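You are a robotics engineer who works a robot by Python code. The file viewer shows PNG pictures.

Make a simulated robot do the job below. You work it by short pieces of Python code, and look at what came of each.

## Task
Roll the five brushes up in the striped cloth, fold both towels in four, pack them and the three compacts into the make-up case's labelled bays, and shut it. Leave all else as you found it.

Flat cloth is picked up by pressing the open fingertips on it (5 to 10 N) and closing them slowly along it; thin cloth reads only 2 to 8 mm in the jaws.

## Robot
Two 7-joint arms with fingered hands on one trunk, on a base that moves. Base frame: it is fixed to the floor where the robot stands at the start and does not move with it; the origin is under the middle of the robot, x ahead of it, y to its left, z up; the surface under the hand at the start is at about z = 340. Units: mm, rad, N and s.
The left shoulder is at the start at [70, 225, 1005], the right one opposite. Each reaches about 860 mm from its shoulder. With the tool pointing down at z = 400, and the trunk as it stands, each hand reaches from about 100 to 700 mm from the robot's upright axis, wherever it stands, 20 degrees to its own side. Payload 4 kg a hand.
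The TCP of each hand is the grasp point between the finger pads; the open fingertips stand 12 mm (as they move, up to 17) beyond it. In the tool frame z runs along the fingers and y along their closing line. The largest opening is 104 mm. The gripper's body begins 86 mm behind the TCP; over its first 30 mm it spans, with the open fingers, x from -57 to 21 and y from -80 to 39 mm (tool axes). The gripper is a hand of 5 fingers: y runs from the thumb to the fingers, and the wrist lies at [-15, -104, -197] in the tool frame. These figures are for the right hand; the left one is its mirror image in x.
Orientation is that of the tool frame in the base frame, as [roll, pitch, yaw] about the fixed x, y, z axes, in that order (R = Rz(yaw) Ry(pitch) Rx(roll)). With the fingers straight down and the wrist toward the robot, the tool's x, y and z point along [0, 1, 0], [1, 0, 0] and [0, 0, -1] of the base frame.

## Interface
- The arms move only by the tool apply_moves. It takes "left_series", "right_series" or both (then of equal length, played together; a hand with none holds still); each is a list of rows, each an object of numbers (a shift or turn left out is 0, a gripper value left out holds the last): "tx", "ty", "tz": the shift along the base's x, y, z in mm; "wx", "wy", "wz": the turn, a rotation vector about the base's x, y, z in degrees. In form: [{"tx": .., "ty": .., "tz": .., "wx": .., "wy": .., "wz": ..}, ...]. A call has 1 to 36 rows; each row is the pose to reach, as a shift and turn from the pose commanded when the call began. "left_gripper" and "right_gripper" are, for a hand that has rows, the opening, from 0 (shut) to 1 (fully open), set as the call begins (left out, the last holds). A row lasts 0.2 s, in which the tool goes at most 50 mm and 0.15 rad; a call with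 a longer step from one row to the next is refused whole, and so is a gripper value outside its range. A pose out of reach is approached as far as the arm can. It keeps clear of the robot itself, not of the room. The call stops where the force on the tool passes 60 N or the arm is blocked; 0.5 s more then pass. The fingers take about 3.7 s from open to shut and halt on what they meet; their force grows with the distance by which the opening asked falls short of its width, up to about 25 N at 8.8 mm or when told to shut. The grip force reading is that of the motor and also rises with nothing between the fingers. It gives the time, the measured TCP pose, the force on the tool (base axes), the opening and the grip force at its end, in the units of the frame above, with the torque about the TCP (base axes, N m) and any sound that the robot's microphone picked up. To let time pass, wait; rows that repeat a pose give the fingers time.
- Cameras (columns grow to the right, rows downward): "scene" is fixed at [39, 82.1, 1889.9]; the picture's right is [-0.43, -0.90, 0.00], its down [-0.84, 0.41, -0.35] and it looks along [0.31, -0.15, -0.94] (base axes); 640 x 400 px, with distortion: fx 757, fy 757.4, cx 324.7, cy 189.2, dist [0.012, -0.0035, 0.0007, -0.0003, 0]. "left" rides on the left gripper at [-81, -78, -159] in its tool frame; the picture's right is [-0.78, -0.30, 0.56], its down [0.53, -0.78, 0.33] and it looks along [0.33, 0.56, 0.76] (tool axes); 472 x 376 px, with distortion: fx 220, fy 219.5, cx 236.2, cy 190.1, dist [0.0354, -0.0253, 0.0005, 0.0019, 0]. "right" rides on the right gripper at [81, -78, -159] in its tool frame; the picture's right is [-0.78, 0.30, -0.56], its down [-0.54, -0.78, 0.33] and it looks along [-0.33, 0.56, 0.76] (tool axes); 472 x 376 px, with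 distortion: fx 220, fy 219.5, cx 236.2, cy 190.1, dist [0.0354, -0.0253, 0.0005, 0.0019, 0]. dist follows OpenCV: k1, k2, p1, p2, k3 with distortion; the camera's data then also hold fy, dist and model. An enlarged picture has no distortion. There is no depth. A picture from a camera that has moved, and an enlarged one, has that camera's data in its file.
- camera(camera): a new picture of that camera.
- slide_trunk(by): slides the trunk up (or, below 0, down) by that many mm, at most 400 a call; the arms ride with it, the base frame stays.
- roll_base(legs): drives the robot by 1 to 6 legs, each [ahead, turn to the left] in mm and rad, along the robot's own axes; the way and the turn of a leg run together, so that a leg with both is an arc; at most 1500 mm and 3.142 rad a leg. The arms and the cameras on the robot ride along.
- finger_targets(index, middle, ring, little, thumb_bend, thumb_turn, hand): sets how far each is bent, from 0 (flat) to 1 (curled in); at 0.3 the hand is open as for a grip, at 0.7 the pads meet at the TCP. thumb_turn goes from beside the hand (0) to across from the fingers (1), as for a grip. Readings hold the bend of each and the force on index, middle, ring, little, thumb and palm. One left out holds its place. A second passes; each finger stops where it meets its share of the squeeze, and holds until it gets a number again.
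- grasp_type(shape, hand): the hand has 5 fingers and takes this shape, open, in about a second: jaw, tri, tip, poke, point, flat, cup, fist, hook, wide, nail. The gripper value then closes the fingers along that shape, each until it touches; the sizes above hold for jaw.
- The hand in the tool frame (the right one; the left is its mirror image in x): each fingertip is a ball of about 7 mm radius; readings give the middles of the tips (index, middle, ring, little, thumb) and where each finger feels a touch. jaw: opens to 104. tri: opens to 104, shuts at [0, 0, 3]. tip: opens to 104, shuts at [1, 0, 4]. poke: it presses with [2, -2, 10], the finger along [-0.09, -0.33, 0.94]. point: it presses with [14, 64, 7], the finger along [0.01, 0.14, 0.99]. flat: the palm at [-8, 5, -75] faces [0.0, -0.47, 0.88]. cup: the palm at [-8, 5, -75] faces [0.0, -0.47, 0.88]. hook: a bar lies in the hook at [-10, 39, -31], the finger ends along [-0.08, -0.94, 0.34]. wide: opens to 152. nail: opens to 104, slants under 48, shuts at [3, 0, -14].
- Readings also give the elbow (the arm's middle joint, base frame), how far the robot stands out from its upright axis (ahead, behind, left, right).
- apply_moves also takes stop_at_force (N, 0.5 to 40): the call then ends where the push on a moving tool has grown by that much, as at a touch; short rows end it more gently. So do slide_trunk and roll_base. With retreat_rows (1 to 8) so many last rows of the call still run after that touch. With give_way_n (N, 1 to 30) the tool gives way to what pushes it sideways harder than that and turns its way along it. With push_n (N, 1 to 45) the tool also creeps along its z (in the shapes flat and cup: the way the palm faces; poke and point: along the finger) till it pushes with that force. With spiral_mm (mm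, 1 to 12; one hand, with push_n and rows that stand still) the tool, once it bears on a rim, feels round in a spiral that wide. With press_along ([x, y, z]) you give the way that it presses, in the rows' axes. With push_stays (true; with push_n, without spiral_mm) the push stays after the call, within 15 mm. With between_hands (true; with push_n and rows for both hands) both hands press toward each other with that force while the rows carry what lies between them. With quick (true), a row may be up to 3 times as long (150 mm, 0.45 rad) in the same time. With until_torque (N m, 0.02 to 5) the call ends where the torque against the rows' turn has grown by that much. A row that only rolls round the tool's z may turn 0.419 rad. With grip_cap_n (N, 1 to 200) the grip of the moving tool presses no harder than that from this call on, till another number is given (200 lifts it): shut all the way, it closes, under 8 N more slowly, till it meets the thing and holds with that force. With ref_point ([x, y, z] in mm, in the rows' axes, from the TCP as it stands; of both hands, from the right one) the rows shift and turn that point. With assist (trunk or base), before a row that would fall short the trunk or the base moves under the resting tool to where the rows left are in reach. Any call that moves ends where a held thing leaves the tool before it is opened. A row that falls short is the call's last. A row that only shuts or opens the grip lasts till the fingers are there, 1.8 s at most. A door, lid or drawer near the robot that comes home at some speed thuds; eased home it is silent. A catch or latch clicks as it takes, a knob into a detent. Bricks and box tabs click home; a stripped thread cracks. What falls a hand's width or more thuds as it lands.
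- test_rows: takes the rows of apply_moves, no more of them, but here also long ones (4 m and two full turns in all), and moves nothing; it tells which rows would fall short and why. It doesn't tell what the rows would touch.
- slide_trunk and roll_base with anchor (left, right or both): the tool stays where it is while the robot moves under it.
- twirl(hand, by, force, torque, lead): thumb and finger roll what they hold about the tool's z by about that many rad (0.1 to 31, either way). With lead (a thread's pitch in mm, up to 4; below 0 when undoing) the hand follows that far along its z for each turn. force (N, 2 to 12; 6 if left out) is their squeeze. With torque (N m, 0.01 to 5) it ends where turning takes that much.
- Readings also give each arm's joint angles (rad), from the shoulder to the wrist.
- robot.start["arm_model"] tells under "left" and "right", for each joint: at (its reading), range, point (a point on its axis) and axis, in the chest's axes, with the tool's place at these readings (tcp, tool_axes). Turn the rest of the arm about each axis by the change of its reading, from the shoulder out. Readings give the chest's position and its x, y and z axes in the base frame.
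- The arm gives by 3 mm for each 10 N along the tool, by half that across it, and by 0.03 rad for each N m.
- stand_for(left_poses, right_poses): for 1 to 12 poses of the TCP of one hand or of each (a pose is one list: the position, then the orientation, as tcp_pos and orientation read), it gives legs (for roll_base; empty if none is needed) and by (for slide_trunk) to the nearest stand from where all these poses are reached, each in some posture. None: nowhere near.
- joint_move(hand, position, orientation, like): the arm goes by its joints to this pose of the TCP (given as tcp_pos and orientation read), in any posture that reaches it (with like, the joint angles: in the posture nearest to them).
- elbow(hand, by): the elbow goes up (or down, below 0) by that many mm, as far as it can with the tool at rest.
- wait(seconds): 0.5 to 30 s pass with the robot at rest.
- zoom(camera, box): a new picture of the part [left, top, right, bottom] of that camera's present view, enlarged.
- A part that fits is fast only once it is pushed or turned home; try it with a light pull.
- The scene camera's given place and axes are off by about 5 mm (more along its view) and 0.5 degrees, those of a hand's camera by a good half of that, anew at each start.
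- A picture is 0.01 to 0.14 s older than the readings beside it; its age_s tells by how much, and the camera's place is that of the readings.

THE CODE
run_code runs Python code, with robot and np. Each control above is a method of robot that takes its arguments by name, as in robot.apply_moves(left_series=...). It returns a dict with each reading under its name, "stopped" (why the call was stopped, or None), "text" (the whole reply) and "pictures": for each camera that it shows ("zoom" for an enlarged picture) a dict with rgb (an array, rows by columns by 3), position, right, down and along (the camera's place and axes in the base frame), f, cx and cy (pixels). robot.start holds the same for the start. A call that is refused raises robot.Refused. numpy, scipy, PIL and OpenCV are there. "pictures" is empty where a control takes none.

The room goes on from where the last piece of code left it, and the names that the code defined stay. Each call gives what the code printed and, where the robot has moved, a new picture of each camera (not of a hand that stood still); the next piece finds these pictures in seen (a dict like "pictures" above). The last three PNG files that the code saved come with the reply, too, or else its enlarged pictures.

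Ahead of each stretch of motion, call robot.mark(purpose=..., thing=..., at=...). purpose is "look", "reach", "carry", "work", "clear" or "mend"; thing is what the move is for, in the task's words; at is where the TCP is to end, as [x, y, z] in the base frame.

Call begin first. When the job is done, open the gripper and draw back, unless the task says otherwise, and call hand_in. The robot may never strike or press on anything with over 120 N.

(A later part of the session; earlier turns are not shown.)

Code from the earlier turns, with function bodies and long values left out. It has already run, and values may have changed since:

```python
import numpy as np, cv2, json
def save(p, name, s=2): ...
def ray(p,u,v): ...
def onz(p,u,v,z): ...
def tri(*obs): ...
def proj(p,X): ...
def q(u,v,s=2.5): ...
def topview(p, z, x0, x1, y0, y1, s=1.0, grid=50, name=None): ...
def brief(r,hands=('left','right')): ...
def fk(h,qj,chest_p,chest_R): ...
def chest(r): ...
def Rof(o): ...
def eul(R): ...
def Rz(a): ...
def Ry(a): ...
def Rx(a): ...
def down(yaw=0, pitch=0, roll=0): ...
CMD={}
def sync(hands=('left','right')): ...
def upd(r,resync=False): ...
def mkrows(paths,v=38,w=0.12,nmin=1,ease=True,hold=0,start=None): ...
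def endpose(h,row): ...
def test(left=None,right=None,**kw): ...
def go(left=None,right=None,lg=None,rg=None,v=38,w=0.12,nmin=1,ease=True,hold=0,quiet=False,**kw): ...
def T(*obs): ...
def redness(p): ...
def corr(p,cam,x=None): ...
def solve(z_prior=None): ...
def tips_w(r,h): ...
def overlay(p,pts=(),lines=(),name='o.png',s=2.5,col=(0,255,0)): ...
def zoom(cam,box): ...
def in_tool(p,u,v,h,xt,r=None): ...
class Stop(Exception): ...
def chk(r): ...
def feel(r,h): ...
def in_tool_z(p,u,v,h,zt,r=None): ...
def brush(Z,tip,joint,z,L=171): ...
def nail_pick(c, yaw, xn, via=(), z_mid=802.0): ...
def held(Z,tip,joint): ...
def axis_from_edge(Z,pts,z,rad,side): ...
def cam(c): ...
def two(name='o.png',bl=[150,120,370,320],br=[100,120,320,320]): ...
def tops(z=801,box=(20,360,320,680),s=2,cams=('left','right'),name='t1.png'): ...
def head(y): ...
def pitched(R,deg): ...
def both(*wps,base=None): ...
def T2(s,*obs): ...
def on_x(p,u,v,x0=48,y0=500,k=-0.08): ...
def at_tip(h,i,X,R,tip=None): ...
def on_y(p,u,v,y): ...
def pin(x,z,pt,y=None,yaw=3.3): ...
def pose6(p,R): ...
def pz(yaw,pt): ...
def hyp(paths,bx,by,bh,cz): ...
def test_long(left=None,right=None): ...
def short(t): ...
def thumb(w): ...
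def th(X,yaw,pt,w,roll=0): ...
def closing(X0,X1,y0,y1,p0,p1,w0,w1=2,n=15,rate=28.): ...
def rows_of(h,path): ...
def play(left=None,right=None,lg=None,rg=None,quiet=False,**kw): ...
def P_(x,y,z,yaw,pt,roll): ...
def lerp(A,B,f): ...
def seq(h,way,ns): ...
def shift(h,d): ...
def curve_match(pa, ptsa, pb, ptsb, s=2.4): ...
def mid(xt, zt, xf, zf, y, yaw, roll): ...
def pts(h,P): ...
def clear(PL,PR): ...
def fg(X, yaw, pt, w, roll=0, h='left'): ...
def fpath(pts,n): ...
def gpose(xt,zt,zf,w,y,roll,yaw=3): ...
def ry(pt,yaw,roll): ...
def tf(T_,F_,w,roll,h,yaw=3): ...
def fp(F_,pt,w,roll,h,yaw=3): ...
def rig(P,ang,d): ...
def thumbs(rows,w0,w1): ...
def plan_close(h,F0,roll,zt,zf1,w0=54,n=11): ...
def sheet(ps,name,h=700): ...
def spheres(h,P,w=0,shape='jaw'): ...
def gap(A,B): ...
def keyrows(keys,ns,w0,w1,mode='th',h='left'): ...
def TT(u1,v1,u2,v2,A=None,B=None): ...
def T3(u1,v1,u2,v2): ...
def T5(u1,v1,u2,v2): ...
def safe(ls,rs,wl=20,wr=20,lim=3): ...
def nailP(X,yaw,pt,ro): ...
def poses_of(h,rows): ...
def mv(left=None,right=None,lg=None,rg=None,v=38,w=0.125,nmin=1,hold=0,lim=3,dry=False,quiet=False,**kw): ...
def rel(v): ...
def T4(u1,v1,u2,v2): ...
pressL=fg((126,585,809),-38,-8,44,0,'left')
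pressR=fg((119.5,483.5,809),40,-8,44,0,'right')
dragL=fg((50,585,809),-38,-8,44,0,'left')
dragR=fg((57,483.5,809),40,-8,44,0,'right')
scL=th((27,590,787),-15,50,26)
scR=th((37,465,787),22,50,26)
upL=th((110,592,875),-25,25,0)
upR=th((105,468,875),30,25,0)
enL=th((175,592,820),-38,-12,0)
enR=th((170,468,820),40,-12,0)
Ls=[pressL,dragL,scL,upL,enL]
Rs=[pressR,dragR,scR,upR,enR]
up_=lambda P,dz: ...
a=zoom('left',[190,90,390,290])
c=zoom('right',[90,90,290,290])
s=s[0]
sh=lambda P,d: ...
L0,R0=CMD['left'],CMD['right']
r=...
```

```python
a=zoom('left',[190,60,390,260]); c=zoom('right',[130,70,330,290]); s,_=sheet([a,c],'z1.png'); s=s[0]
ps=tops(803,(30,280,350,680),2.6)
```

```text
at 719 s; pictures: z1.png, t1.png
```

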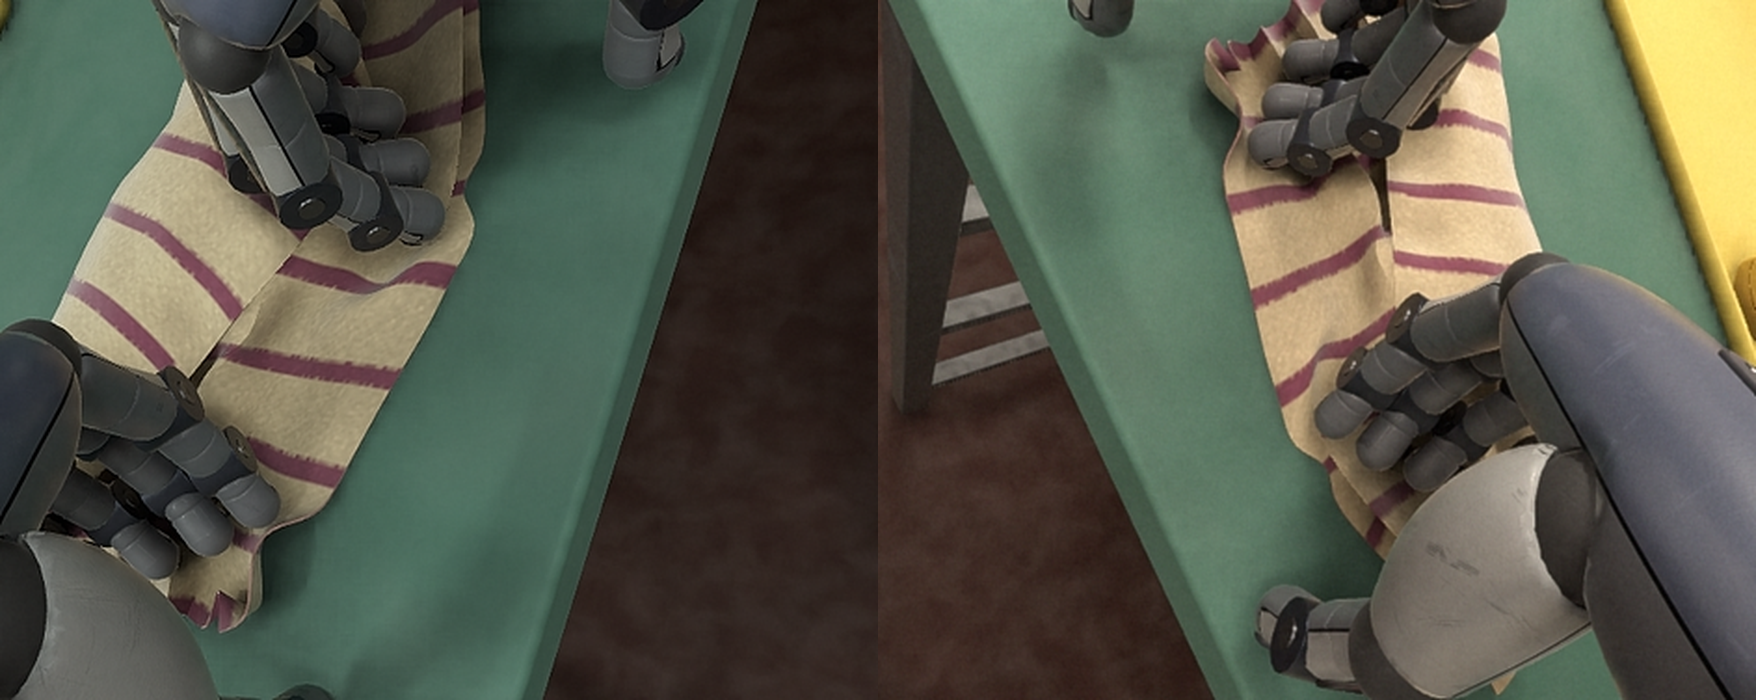

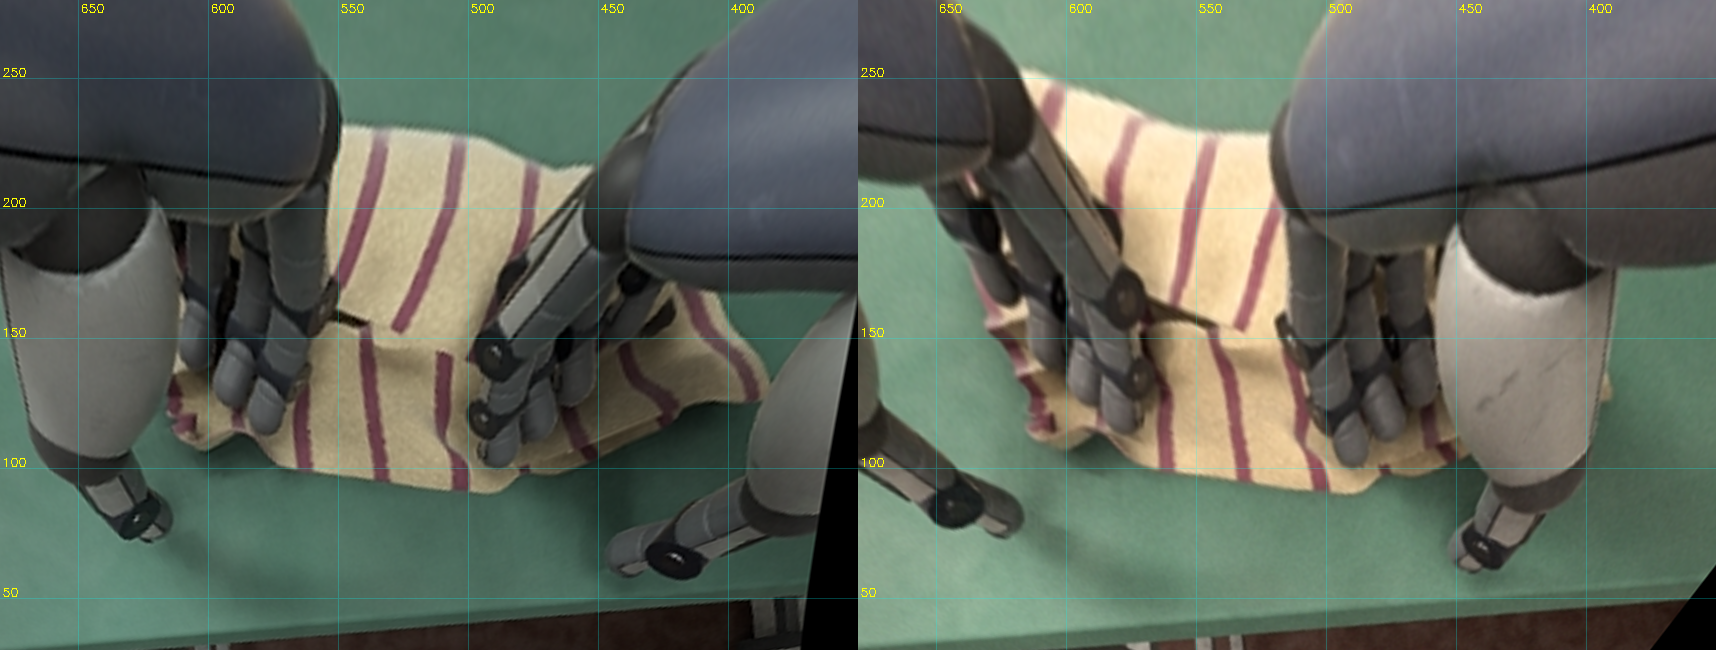

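```python
for n,t in dict(e7=(260,545,1240,113),mid=(305,518,1227,152),lc=(222,632,1216,39),lc2=(256,608,1205,62),e6=(338,478,1230,206),e4=(451,277,1281,396),e35=(472,222,1294,445),e3=(466,185,1326,464),e2=(484,97,1372,541),r2=(463,104,1374,511)).items(): print(n,*T4(*t))
```

```text
e7 [111.7 587.4 807.1] [0.4, 0.4]
mid [102.6 575.8 806.3] [0.5, 0.5]
lc [114.1 613.5 805. ] [1.0, 1.0]
lc2 [103.6 602.1 810.9] [0.7, 0.7]
e6 [102.4 562.5 797.5] [0.2, 0.2]
e4 [ 93.4 501.6 800.1] [0.6, 0.6]
e35 [ 92.3 486.5 801. ] [0.4, 0.4]
e3 [ 97.1 478.1 804.6] [0.4, 0.4]
e2 [103.8 451.3 802. ] [0.6, 0.6]
r2 [102.  460.9 813. ] [0.2, 0.2]
at 719 s; pictures: none, as the robot has not moved
```

```python
robot.mark(purpose='reach',thing='striped cloth',at=[104,479,811])
XL=(124,585,806.3); XR=(109.5,483.5,806.5)
L,wl=keyrows([(XL,-38,-8,0),(XL,-39,1,0),(XL,-41,2,0)],[3,7],44,0,'fg','left')
Rr,wr=keyrows([(XR,40,-8,0),(XR,41,1,0),(XR,43,2,0)],[3,7],44,0,'fg','right')
print([round(gap(spheres('left',A,u),spheres('right',B,v))) for A,B,u,v in zip(L,Rr,wl,wr)])
print([round((P[0]+P[1]@thumb(u))[2],1) for P,u in zip(L,wl)])
print(L[0][0]-CMD['left'][0],Rr[0][0]-CMD['right'][0])
r=play(left=L,right=Rr,lg=0,rg=0,grip_cap_n=20); feel(r,'left'); feel(r,'right')
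print(tips_w(r,'left').round(1)); print(tips_w(r,'right').round(1))
a=zoom('left',[170,80,350,270]); c=zoom('right',[130,80,310,270]); s,_=sheet([a,c],'z1.png'); s=s[0]
```

```text
[40, 47, 48, 47, 46, 45, 44, 43, 43, 43]
[np.float64(812.0), np.float64(809.0), np.float64(806.6), np.float64(806.6), np.float64(806.6), np.float64(806.7), np.float64(806.8), np.float64(806.8), np.float64(806.8), np.float64(806.8)]
[ 2.  -1.4 -1.4] [ 1.9  1.4 -1.7]
t 721.8 stopped: None | base [-329.3, 209.5, 0.458] chest [-332.8, 207.7, 1229.8]
  left pos [114.8, 588.0, 814.0] ori [3.11, -0.003, 0.854] F [-4.2, 2.0, 9.5] w 0.0 gf 17.3 elbow [-227.0, 730.0, 1151.0]
  right pos [100.6, 480.3, 812.0] ori [3.108, -0.003, 2.32] F [-1.6, 0.2, 4.7] w 0.0 gf 20.3 elbow [44.0, 84.0, 982.0]
  forces [0.0, 0.0, 0.0, 0.0, 8.3, 0.0] touch [None, None, None, None, [-3.1, -17.6, 14.4]] w 0.0 gf 17.3
  forces [0.0, 0.0, 0.1, 0.0, 0.0, 0.0] touch None w 0.0 gf 20.3
[[112.7 581.5 810.5]
 [122.7 595.5 808.8]
 [133.4 609.3 813.3]
 [143.9 620.  826.4]
 [106.  595.4 807.8]]
[[ 97.7 486.1 809.3]
 [104.5 470.6 808.4]
 [119.2 461.4 810.7]
 [130.  450.1 824.6]
 [ 98.  476.2 808.6]]
at 722 s; pictures: scene, right, left, z1.png
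```

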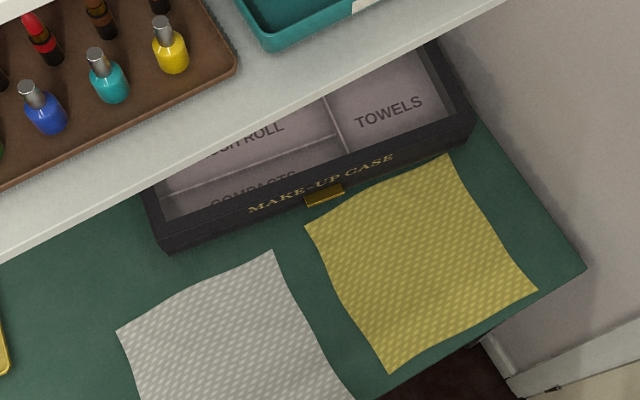

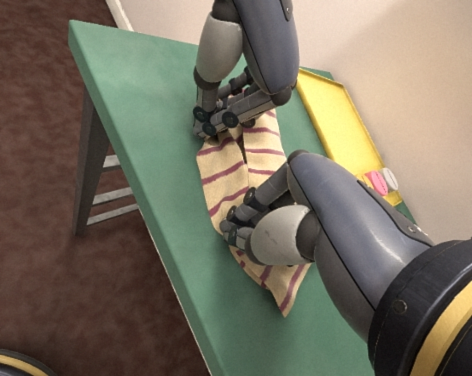

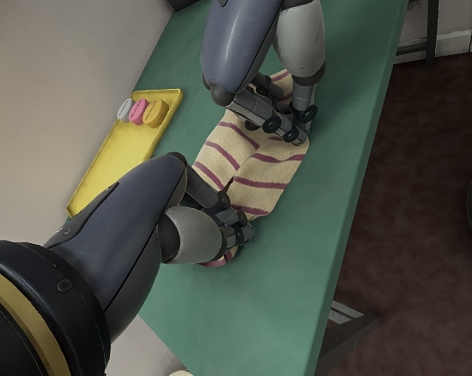

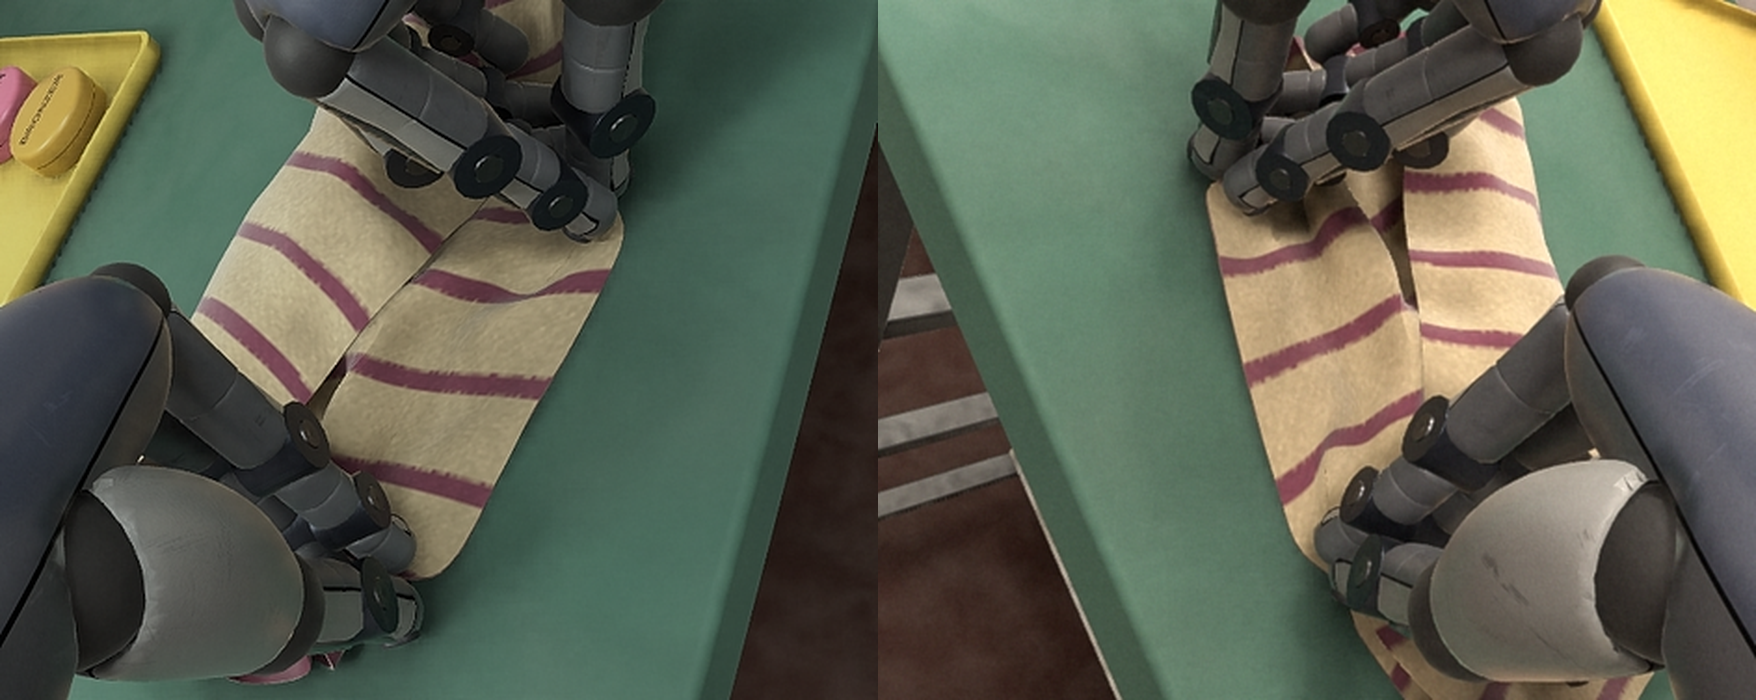

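```python
robot.mark(purpose='work',thing='striped cloth',at=[102,480,828])
L0,R0=CMD['left'],CMD['right']
r=play(left=[sh(L0,(-1,0,z)) for z in (4,9,14,18)],right=[sh(R0,(-1,0,z)) for z in (4,9,14,18)]); feel(r,'left'); feel(r,'right')
print(tips_w(r,'left').round(1)); print(tips_w(r,'right').round(1))
a=zoom('left',[170,80,350,270]); c=zoom('right',[130,80,310,270]); s,_=sheet([a,c],'z1.png'); s=s[0]
```

```text
t 723.5 stopped: None | base [-329.3, 209.5, 0.456] chest [-331.0, 208.2, 1229.7]
  left pos [115.8, 588.1, 827.8] ori [3.105, -0.004, 0.854] F [1.8, -2.8, -0.7] w 0.0 gf 20.4 elbow [-231.0, 734.0, 1158.0]
  right pos [101.3, 479.8, 828.2] ori [3.108, -0.002, 2.318] F [0.8, 1.3, -0.5] w 0.0 gf 14.9 elbow [48.0, 85.0, 985.0]
  forces [0.0, 0.1, 0.0, 0.1, 0.1, 0.0] touch None w 0.0 gf 20.4
  forces [0.1, 0.0, 0.0, 0.0, 0.0, 0.0] touch None w 0.0 gf 14.9
[[111.4 584.4 824.5]
 [123.8 595.7 823.3]
 [134.4 609.4 827.1]
 [144.9 620.1 840.2]
 [117.4 590.1 824.8]]
[[101.3 487.9 824.3]
 [109.2 472.3 824.4]
 [121.1 461.4 827.6]
 [132.3 451.8 840.6]
 [ 98.8 477.  826.1]]
at 724 s; pictures: scene, right, left, z1.png
```

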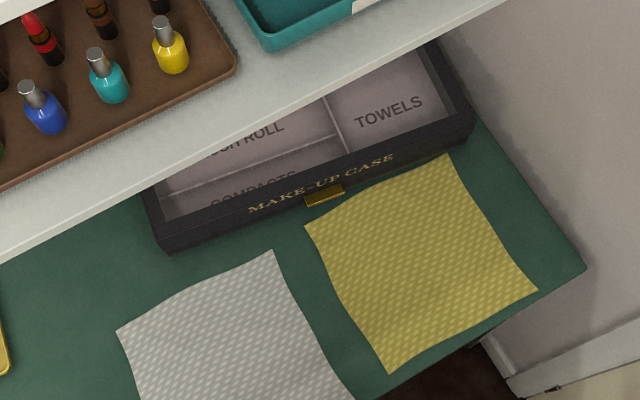

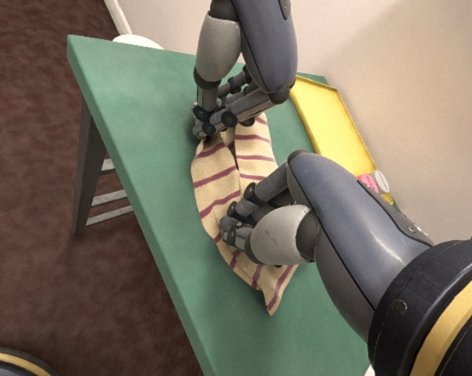

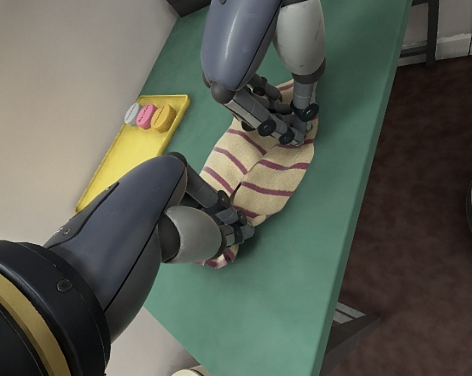

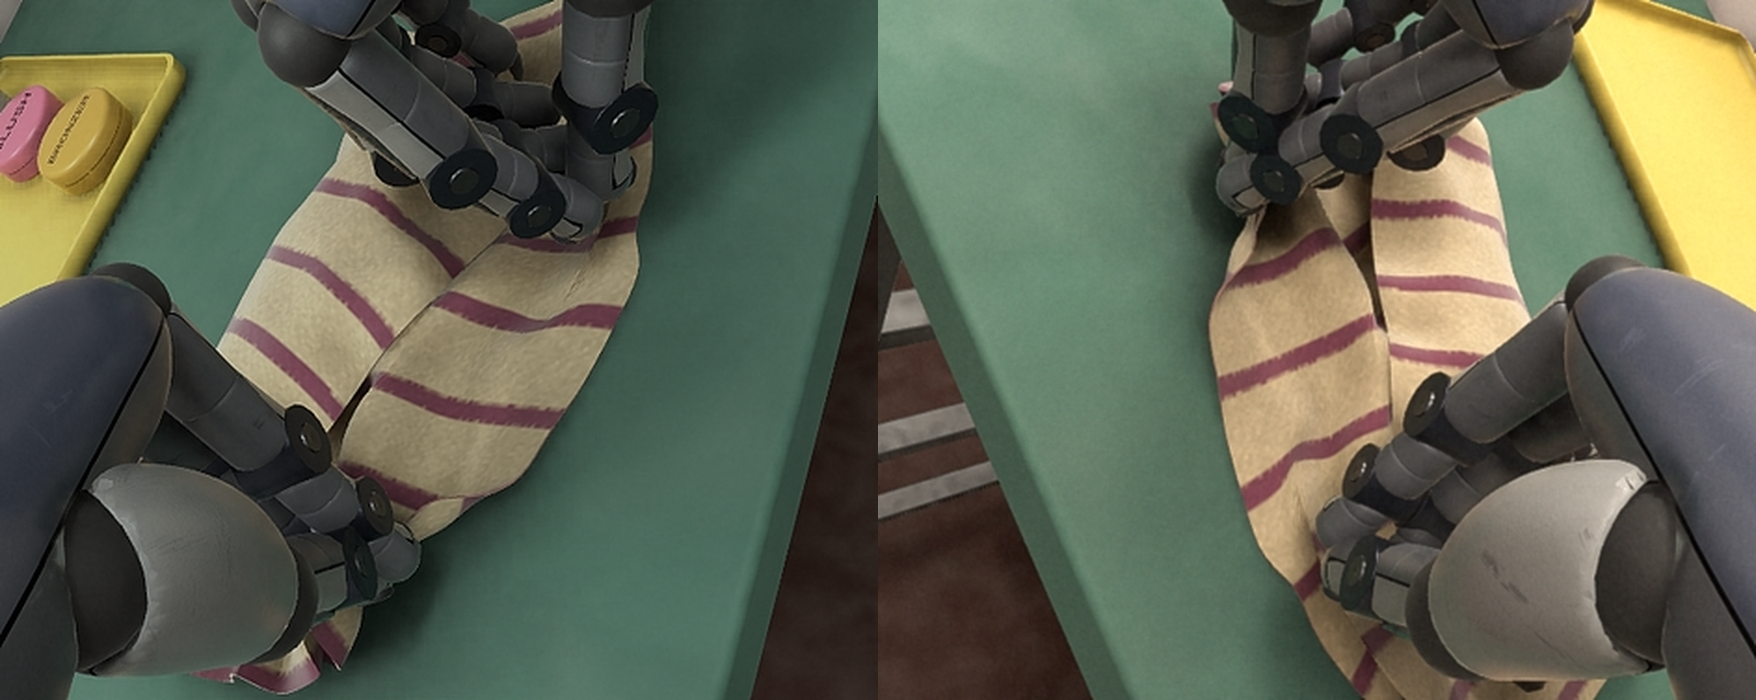

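```python
a=zoom('left',[265,105,335,175]); c=zoom('right',[200,200,280,280]); s,_=sheet([a,c],'z1.png'); s=s[0]
a2=zoom('left',[205,195,285,275]); c2=zoom('right',[175,95,245,165]); sheet([a2,c2],'z2.png')
```

```text
at 724 s; pictures: z1.png, z2.png
```

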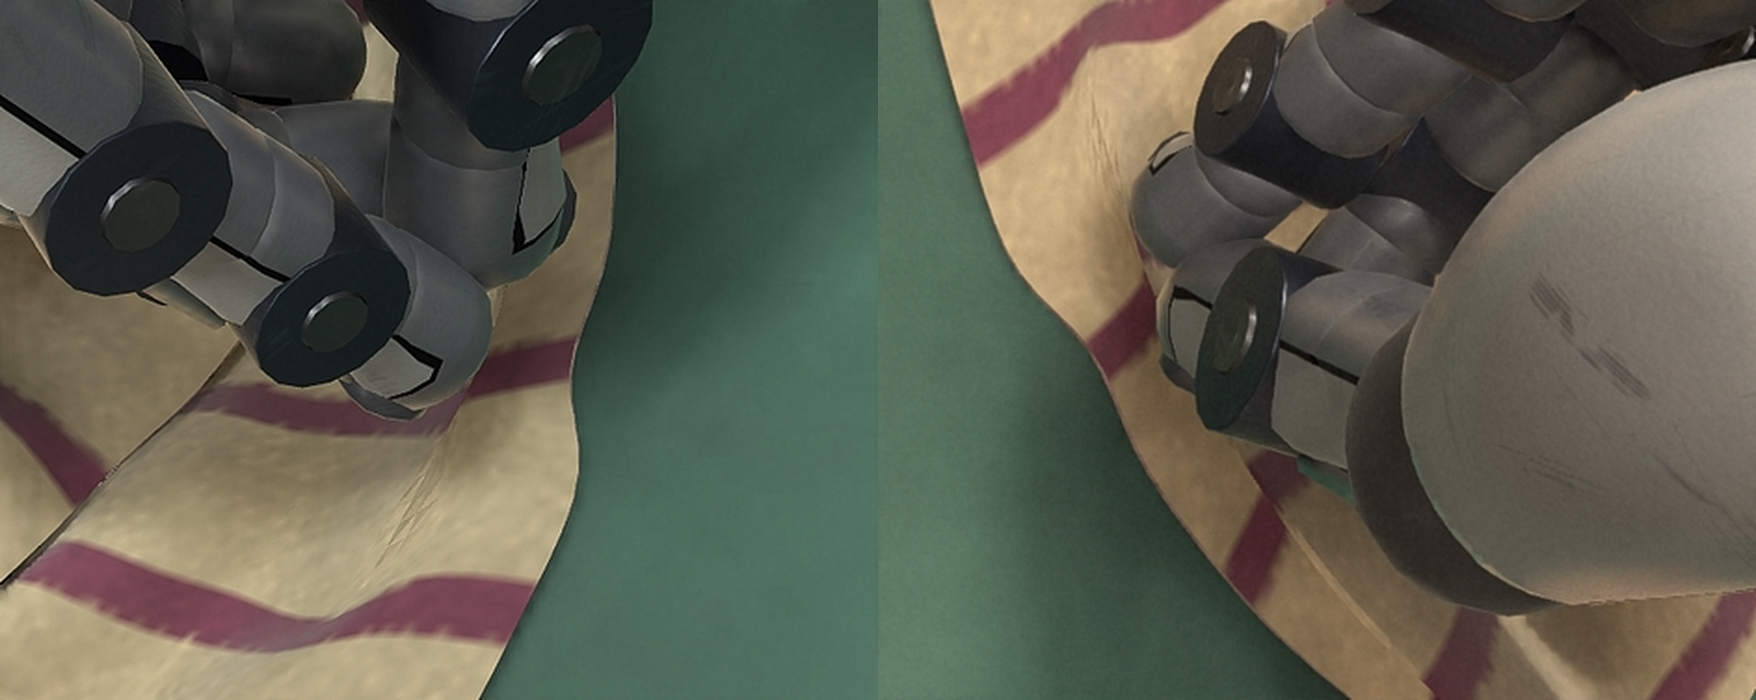

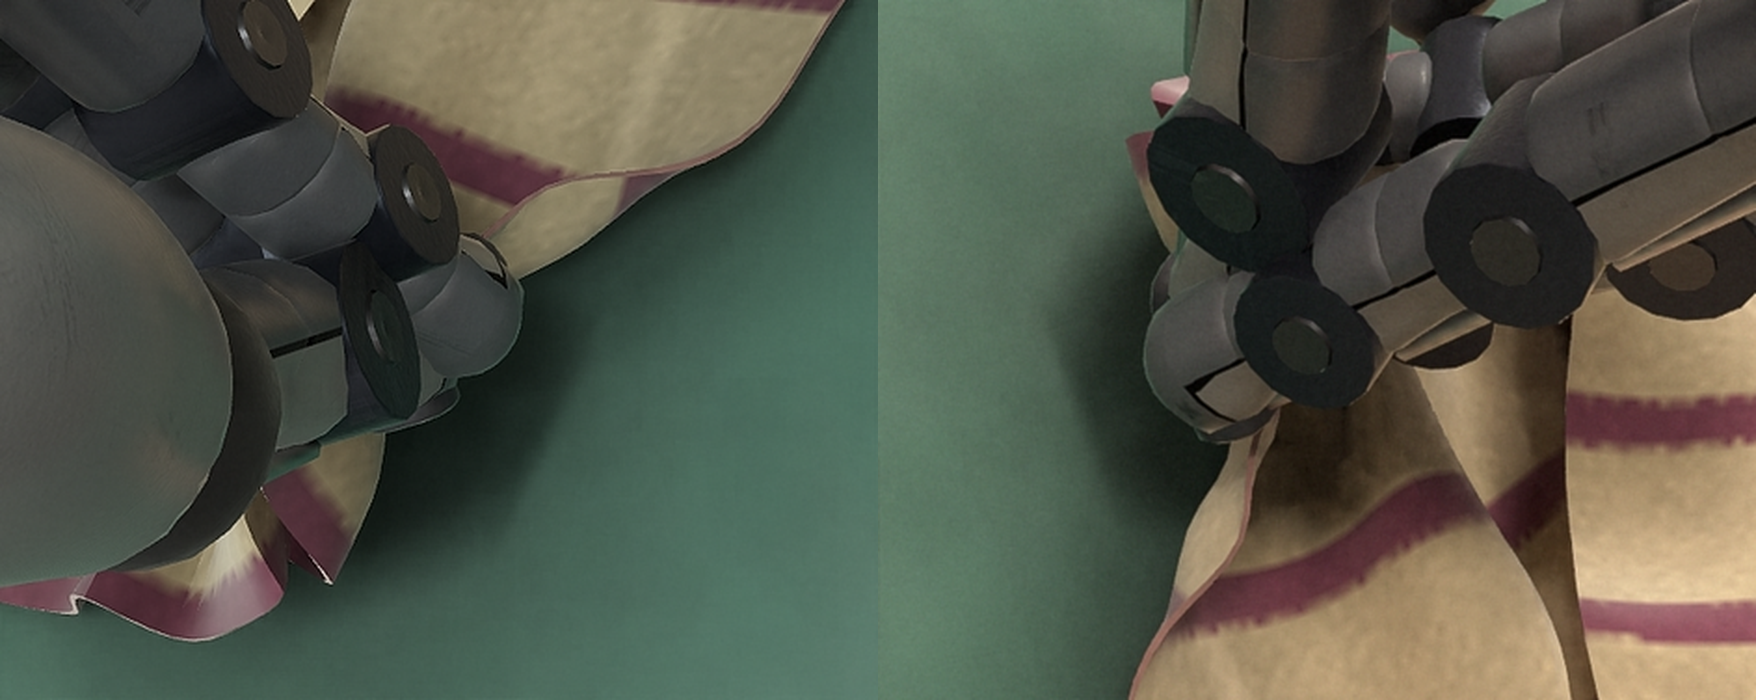

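```python
a=zoom('left',[250,40,350,150]); c=zoom('right',[205,225,325,330]); s,_=sheet([a,c],'z1.png'); s=s[0]
ps=tops(805,(50,230,350,530),4)
```

```text
at 724 s; pictures: z1.png, t1.png
```

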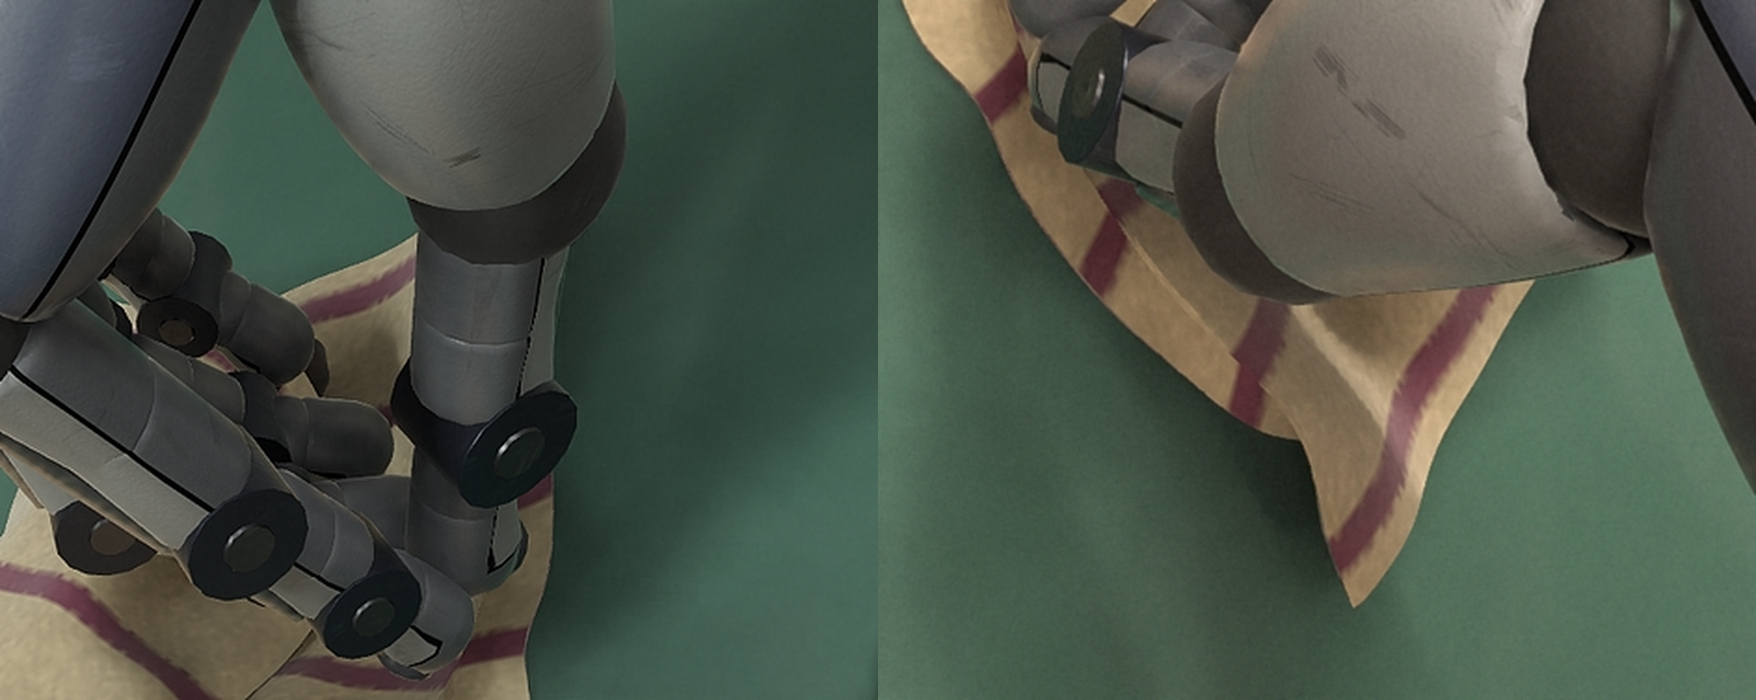

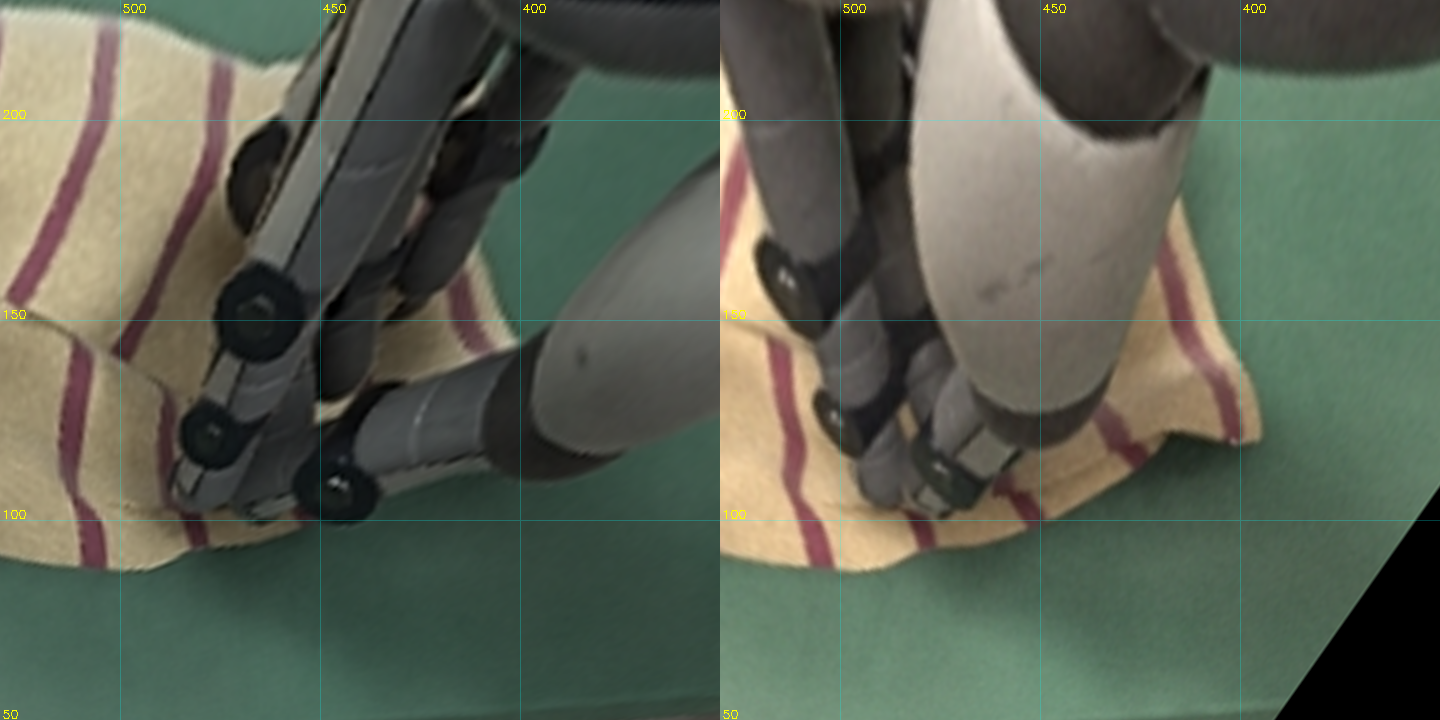

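```python
robot.mark(purpose='reach',thing='striped cloth',at=[80,440,825])
Rt=th((70,436,811),20,36,26)
r=mv(left=[P_(116,588,842,-38,10,0),P_(120,587,858,-34,20,0)],right=[P_(88,462,838,34,16,0),Rt],rg=26/104,v=14,w=0.09)
print(tips_w(r,'left').round(1)); print(tips_w(r,'right').round(1))
a=zoom('left',[190,40,410,290]); c=zoom('right',[80,60,300,300]); s,_=sheet([a,c],'z1.png'); s=s[0]
```

```text
rows 10 gap 47 zmin {'left': 819, 'right': 804} reach True
t 726.7 stopped: None | base [-329.3, 209.5, 0.456] chest [-331.1, 208.3, 1230.0]
  left pos [119.9, 587.3, 858.6] ori [2.791, 0.0, 0.977] F [2.9, -2.8, -0.4] w 0.0 gf 20.3 elbow [-293.0, 745.0, 1124.0]
  right pos [83.8, 441.3, 826.1] ori [2.513, -0.004, 1.921] F [-0.3, -0.1, 3.4] w 25.1 gf 0.0 elbow [-21.0, 57.0, 935.0]
[[116.8 582.5 855.3]
 [128.1 595.1 854.6]
 [136.  610.6 857.8]
 [141.7 624.8 870.5]
 [122.  588.9 855.7]]
[[100.  453.4 834.4]
 [105.2 437.3 834.2]
 [109.2 421.6 838.3]
 [108.2 405.1 848.4]
 [ 69.5 435.7 810.4]]
at 727 s; pictures: scene, right, left, z1.png
```

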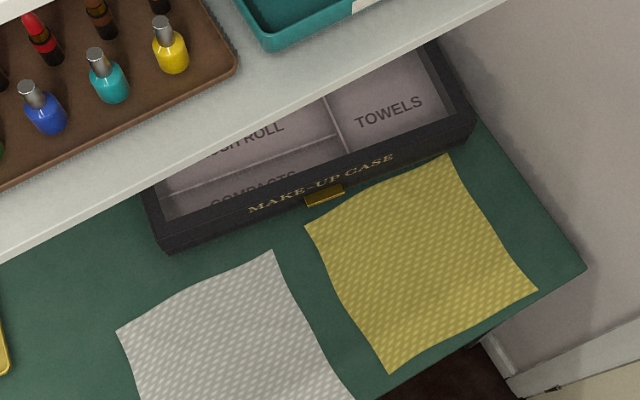

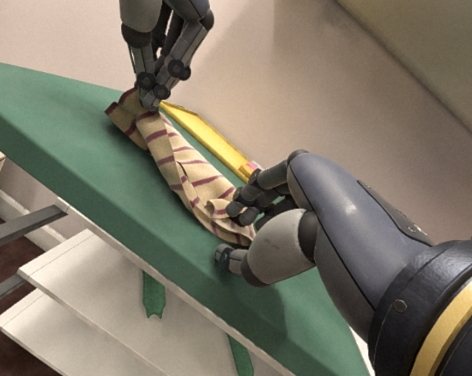

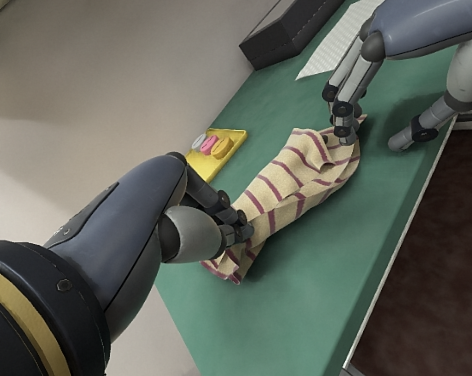

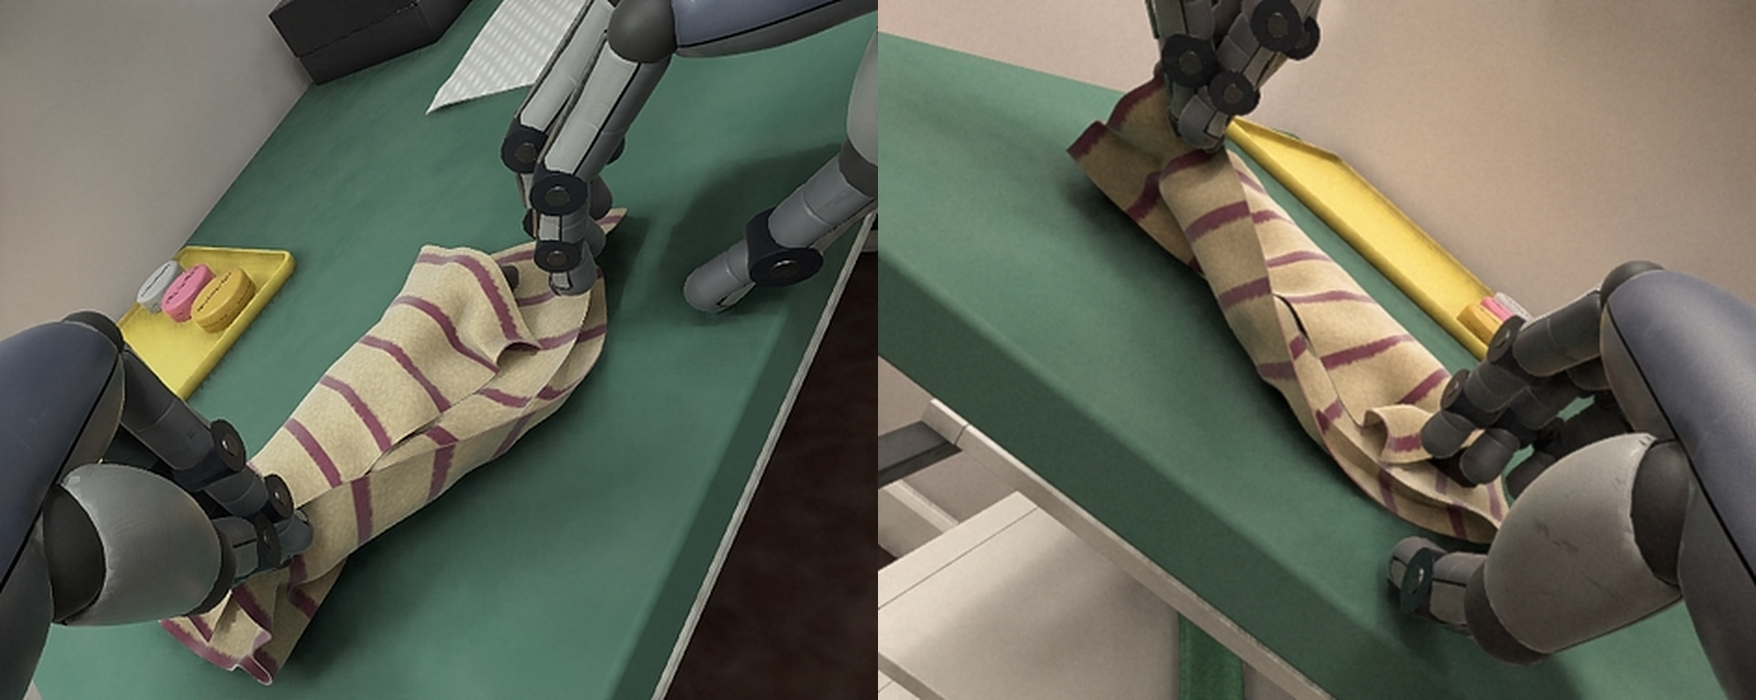

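```python
a=zoom('left',[255,110,375,230]); c=zoom('right',[140,135,270,265]); s,_=sheet([a,c],'z1.png'); s=s[0]
```

```text
at 727 s; pictures: z1.png
```

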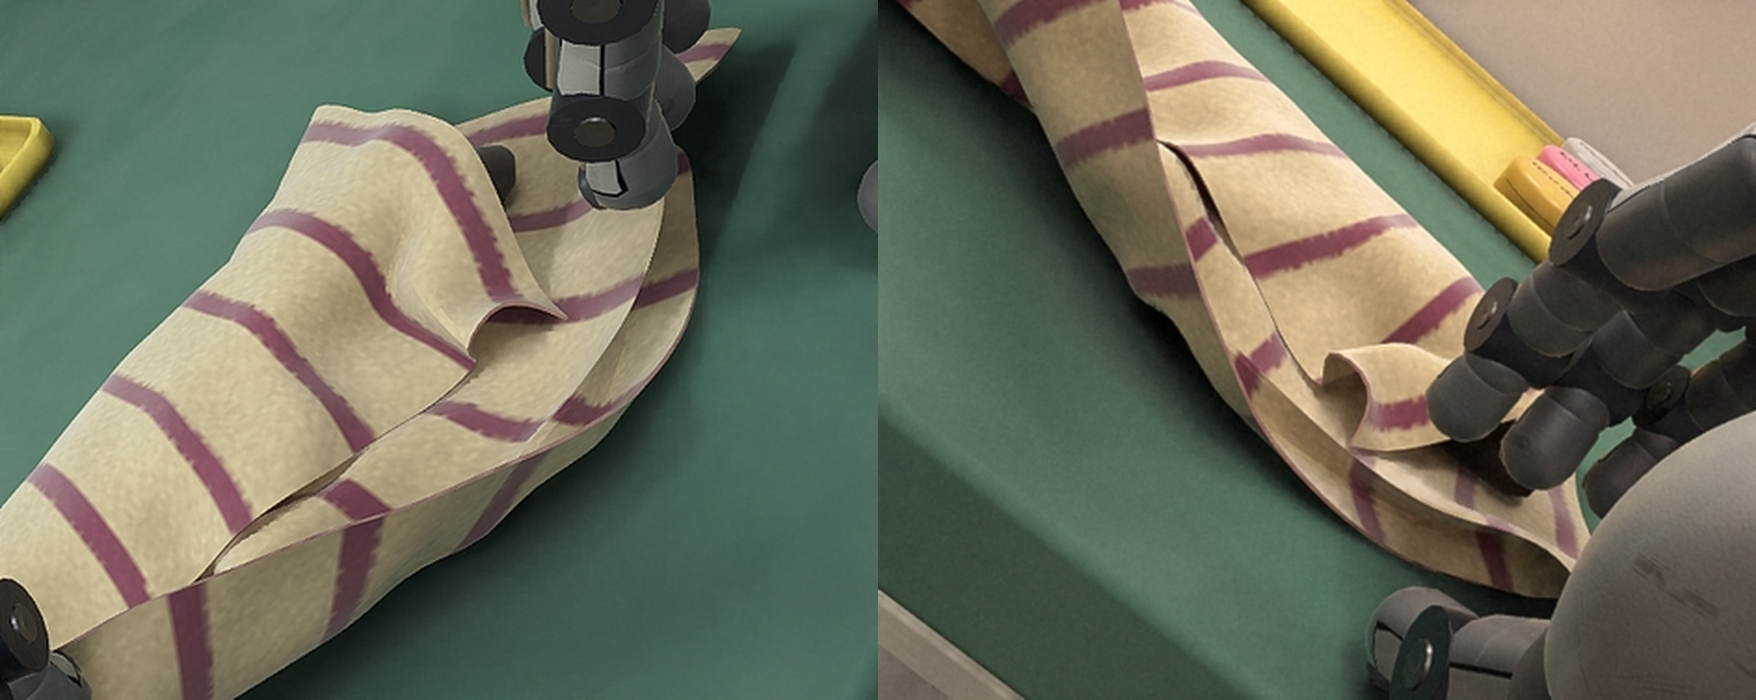

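```python
for n,t in dict(e5=(365,522,1152,125),e4=(537,452,1198,278),e3=(612,410,1251,395),e2=(698,280,1372,542),e1=(685,160,1500,585),r2=(645,285,1362,456),r3=(563,413,1245,362),fc=(567,319,1352,446),f1=(475,365,1320,383)).items(): print(n,*T4(*t))
```

```text
e5 [104.8 526.9 832. ] [0.6, 0.6]
e4 [ 93.3 501.5 820.8] [0.4, 0.4]
e3 [ 95.9 482.9 808.4] [1.3, 1.3]
e2 [101.  448.8 800.1] [0.2, 0.2]
e1 [115.4 423.7 803.3] [0.2, 0.2]
r2 [100.3 460.4 812.2] [0.1, 0.1]
r3 [101.4 487.4 810.5] [0.4, 0.4]
fc [118.  463.1 803.5] [0.4, 0.4]
f1 [130.4 476.4 803.3] [0.4, 0.4]
at 727 s; pictures: none, as the robot has not moved
```

```python
robot.mark(purpose='reach',thing='striped cloth',at=[118,500,824])
Rr,wr=keyrows([((70,436,811),20,36,0),((83,468,809.5),22,37,0),((88,493,808.6),22,38,0),((106,496,808.4),22,38,0)],[2,2,3],26,26,'th','right')
print(safe(None,Rr,0,26))
r=play(right=Rr)
print(tips_w(r,'right').round(1)); feel(r,'right')
a=zoom('left',[215,110,375,270]); c=zoom('right',[130,135,310,315]); s,_=sheet([a,c],'z1.png'); s=s[0]
```

```text
46
t 728.5 stopped: None | base [-329.4, 209.5, 0.456] chest [-331.3, 208.3, 1229.7]
  right pos [119.3, 500.9, 823.9] ori [2.48, 0.001, 1.955] F [-1.8, -0.8, 1.2] w 25.3 gf 0.0 elbow [-12.0, 106.0, 947.0]
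[[134.8 513.4 832.8]
 [140.5 497.5 832.7]
 [145.  482.  836.8]
 [144.2 465.4 846.7]
 [105.8 495.  807.7]]
  forces [0.0, 0.1, 0.0, 0.0, 0.7, 0.0] touch [None, None, None, None, [4.3, -23.9, 12.5]] w 25.3 gf 0.0
at 729 s; pictures: scene, right, z1.png
```

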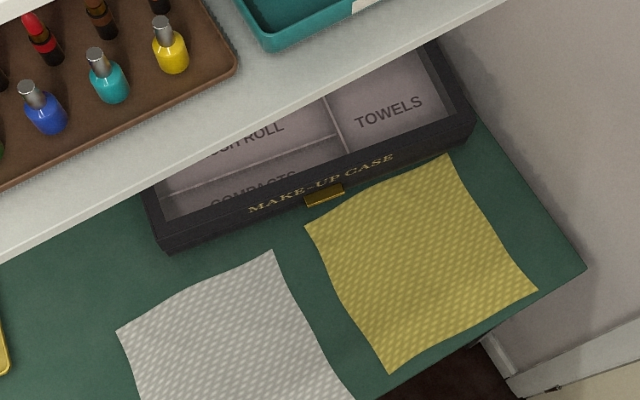

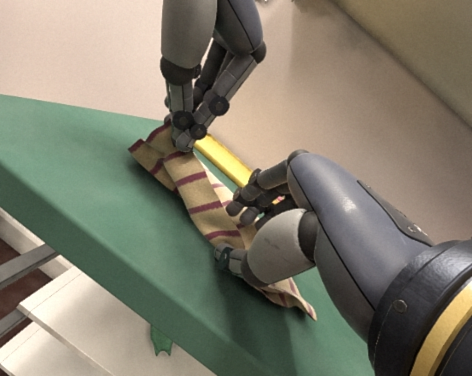

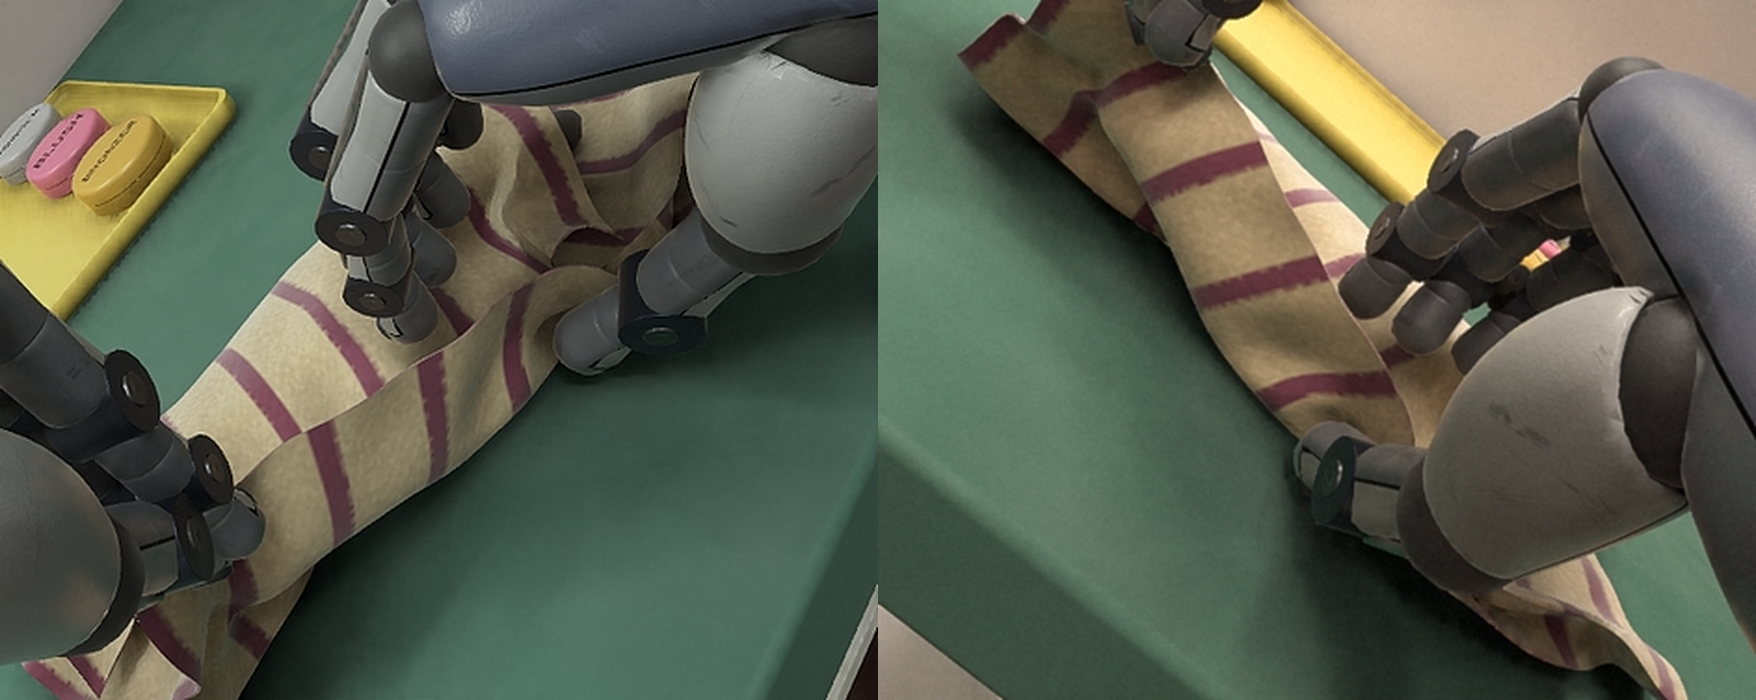

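```python
Rr,wr=keyrows([((106,496,808.4),22,38,0),((109,492,812.5),24,32,0),((109,492,813),24,32,0)],[3,4],26,0,'th','right')
print(safe(None,Rr,0,10))
r=play(right=Rr,rg=0,grip_cap_n=20)
print(tips_w(r,'right').round(1)); feel(r,'right')
a=zoom('left',[215,110,375,270]); c=zoom('right',[130,135,310,315]); s,_=sheet([a,c],'z1.png'); s=s[0]
```

```text
50
t 730.5 stopped: None | base [-329.4, 209.5, 0.456] chest [-330.9, 208.4, 1229.7]
  right pos [113.5, 494.1, 819.6] ori [2.583, -0.001, 1.992] F [2.0, 1.0, 3.5] w 0.0 gf 20.1 elbow [-8.0, 95.0, 947.0]
[[113.8 503.3 816.8]
 [119.5 484.  817.4]
 [125.5 469.7 818.4]
 [125.4 452.6 830.5]
 [110.  491.9 812.2]]
  forces [0.1, 0.1, 0.0, 0.0, 0.0, 0.0] touch None w 0.0 gf 20.1
at 731 s; pictures: scene, right, z1.png
```

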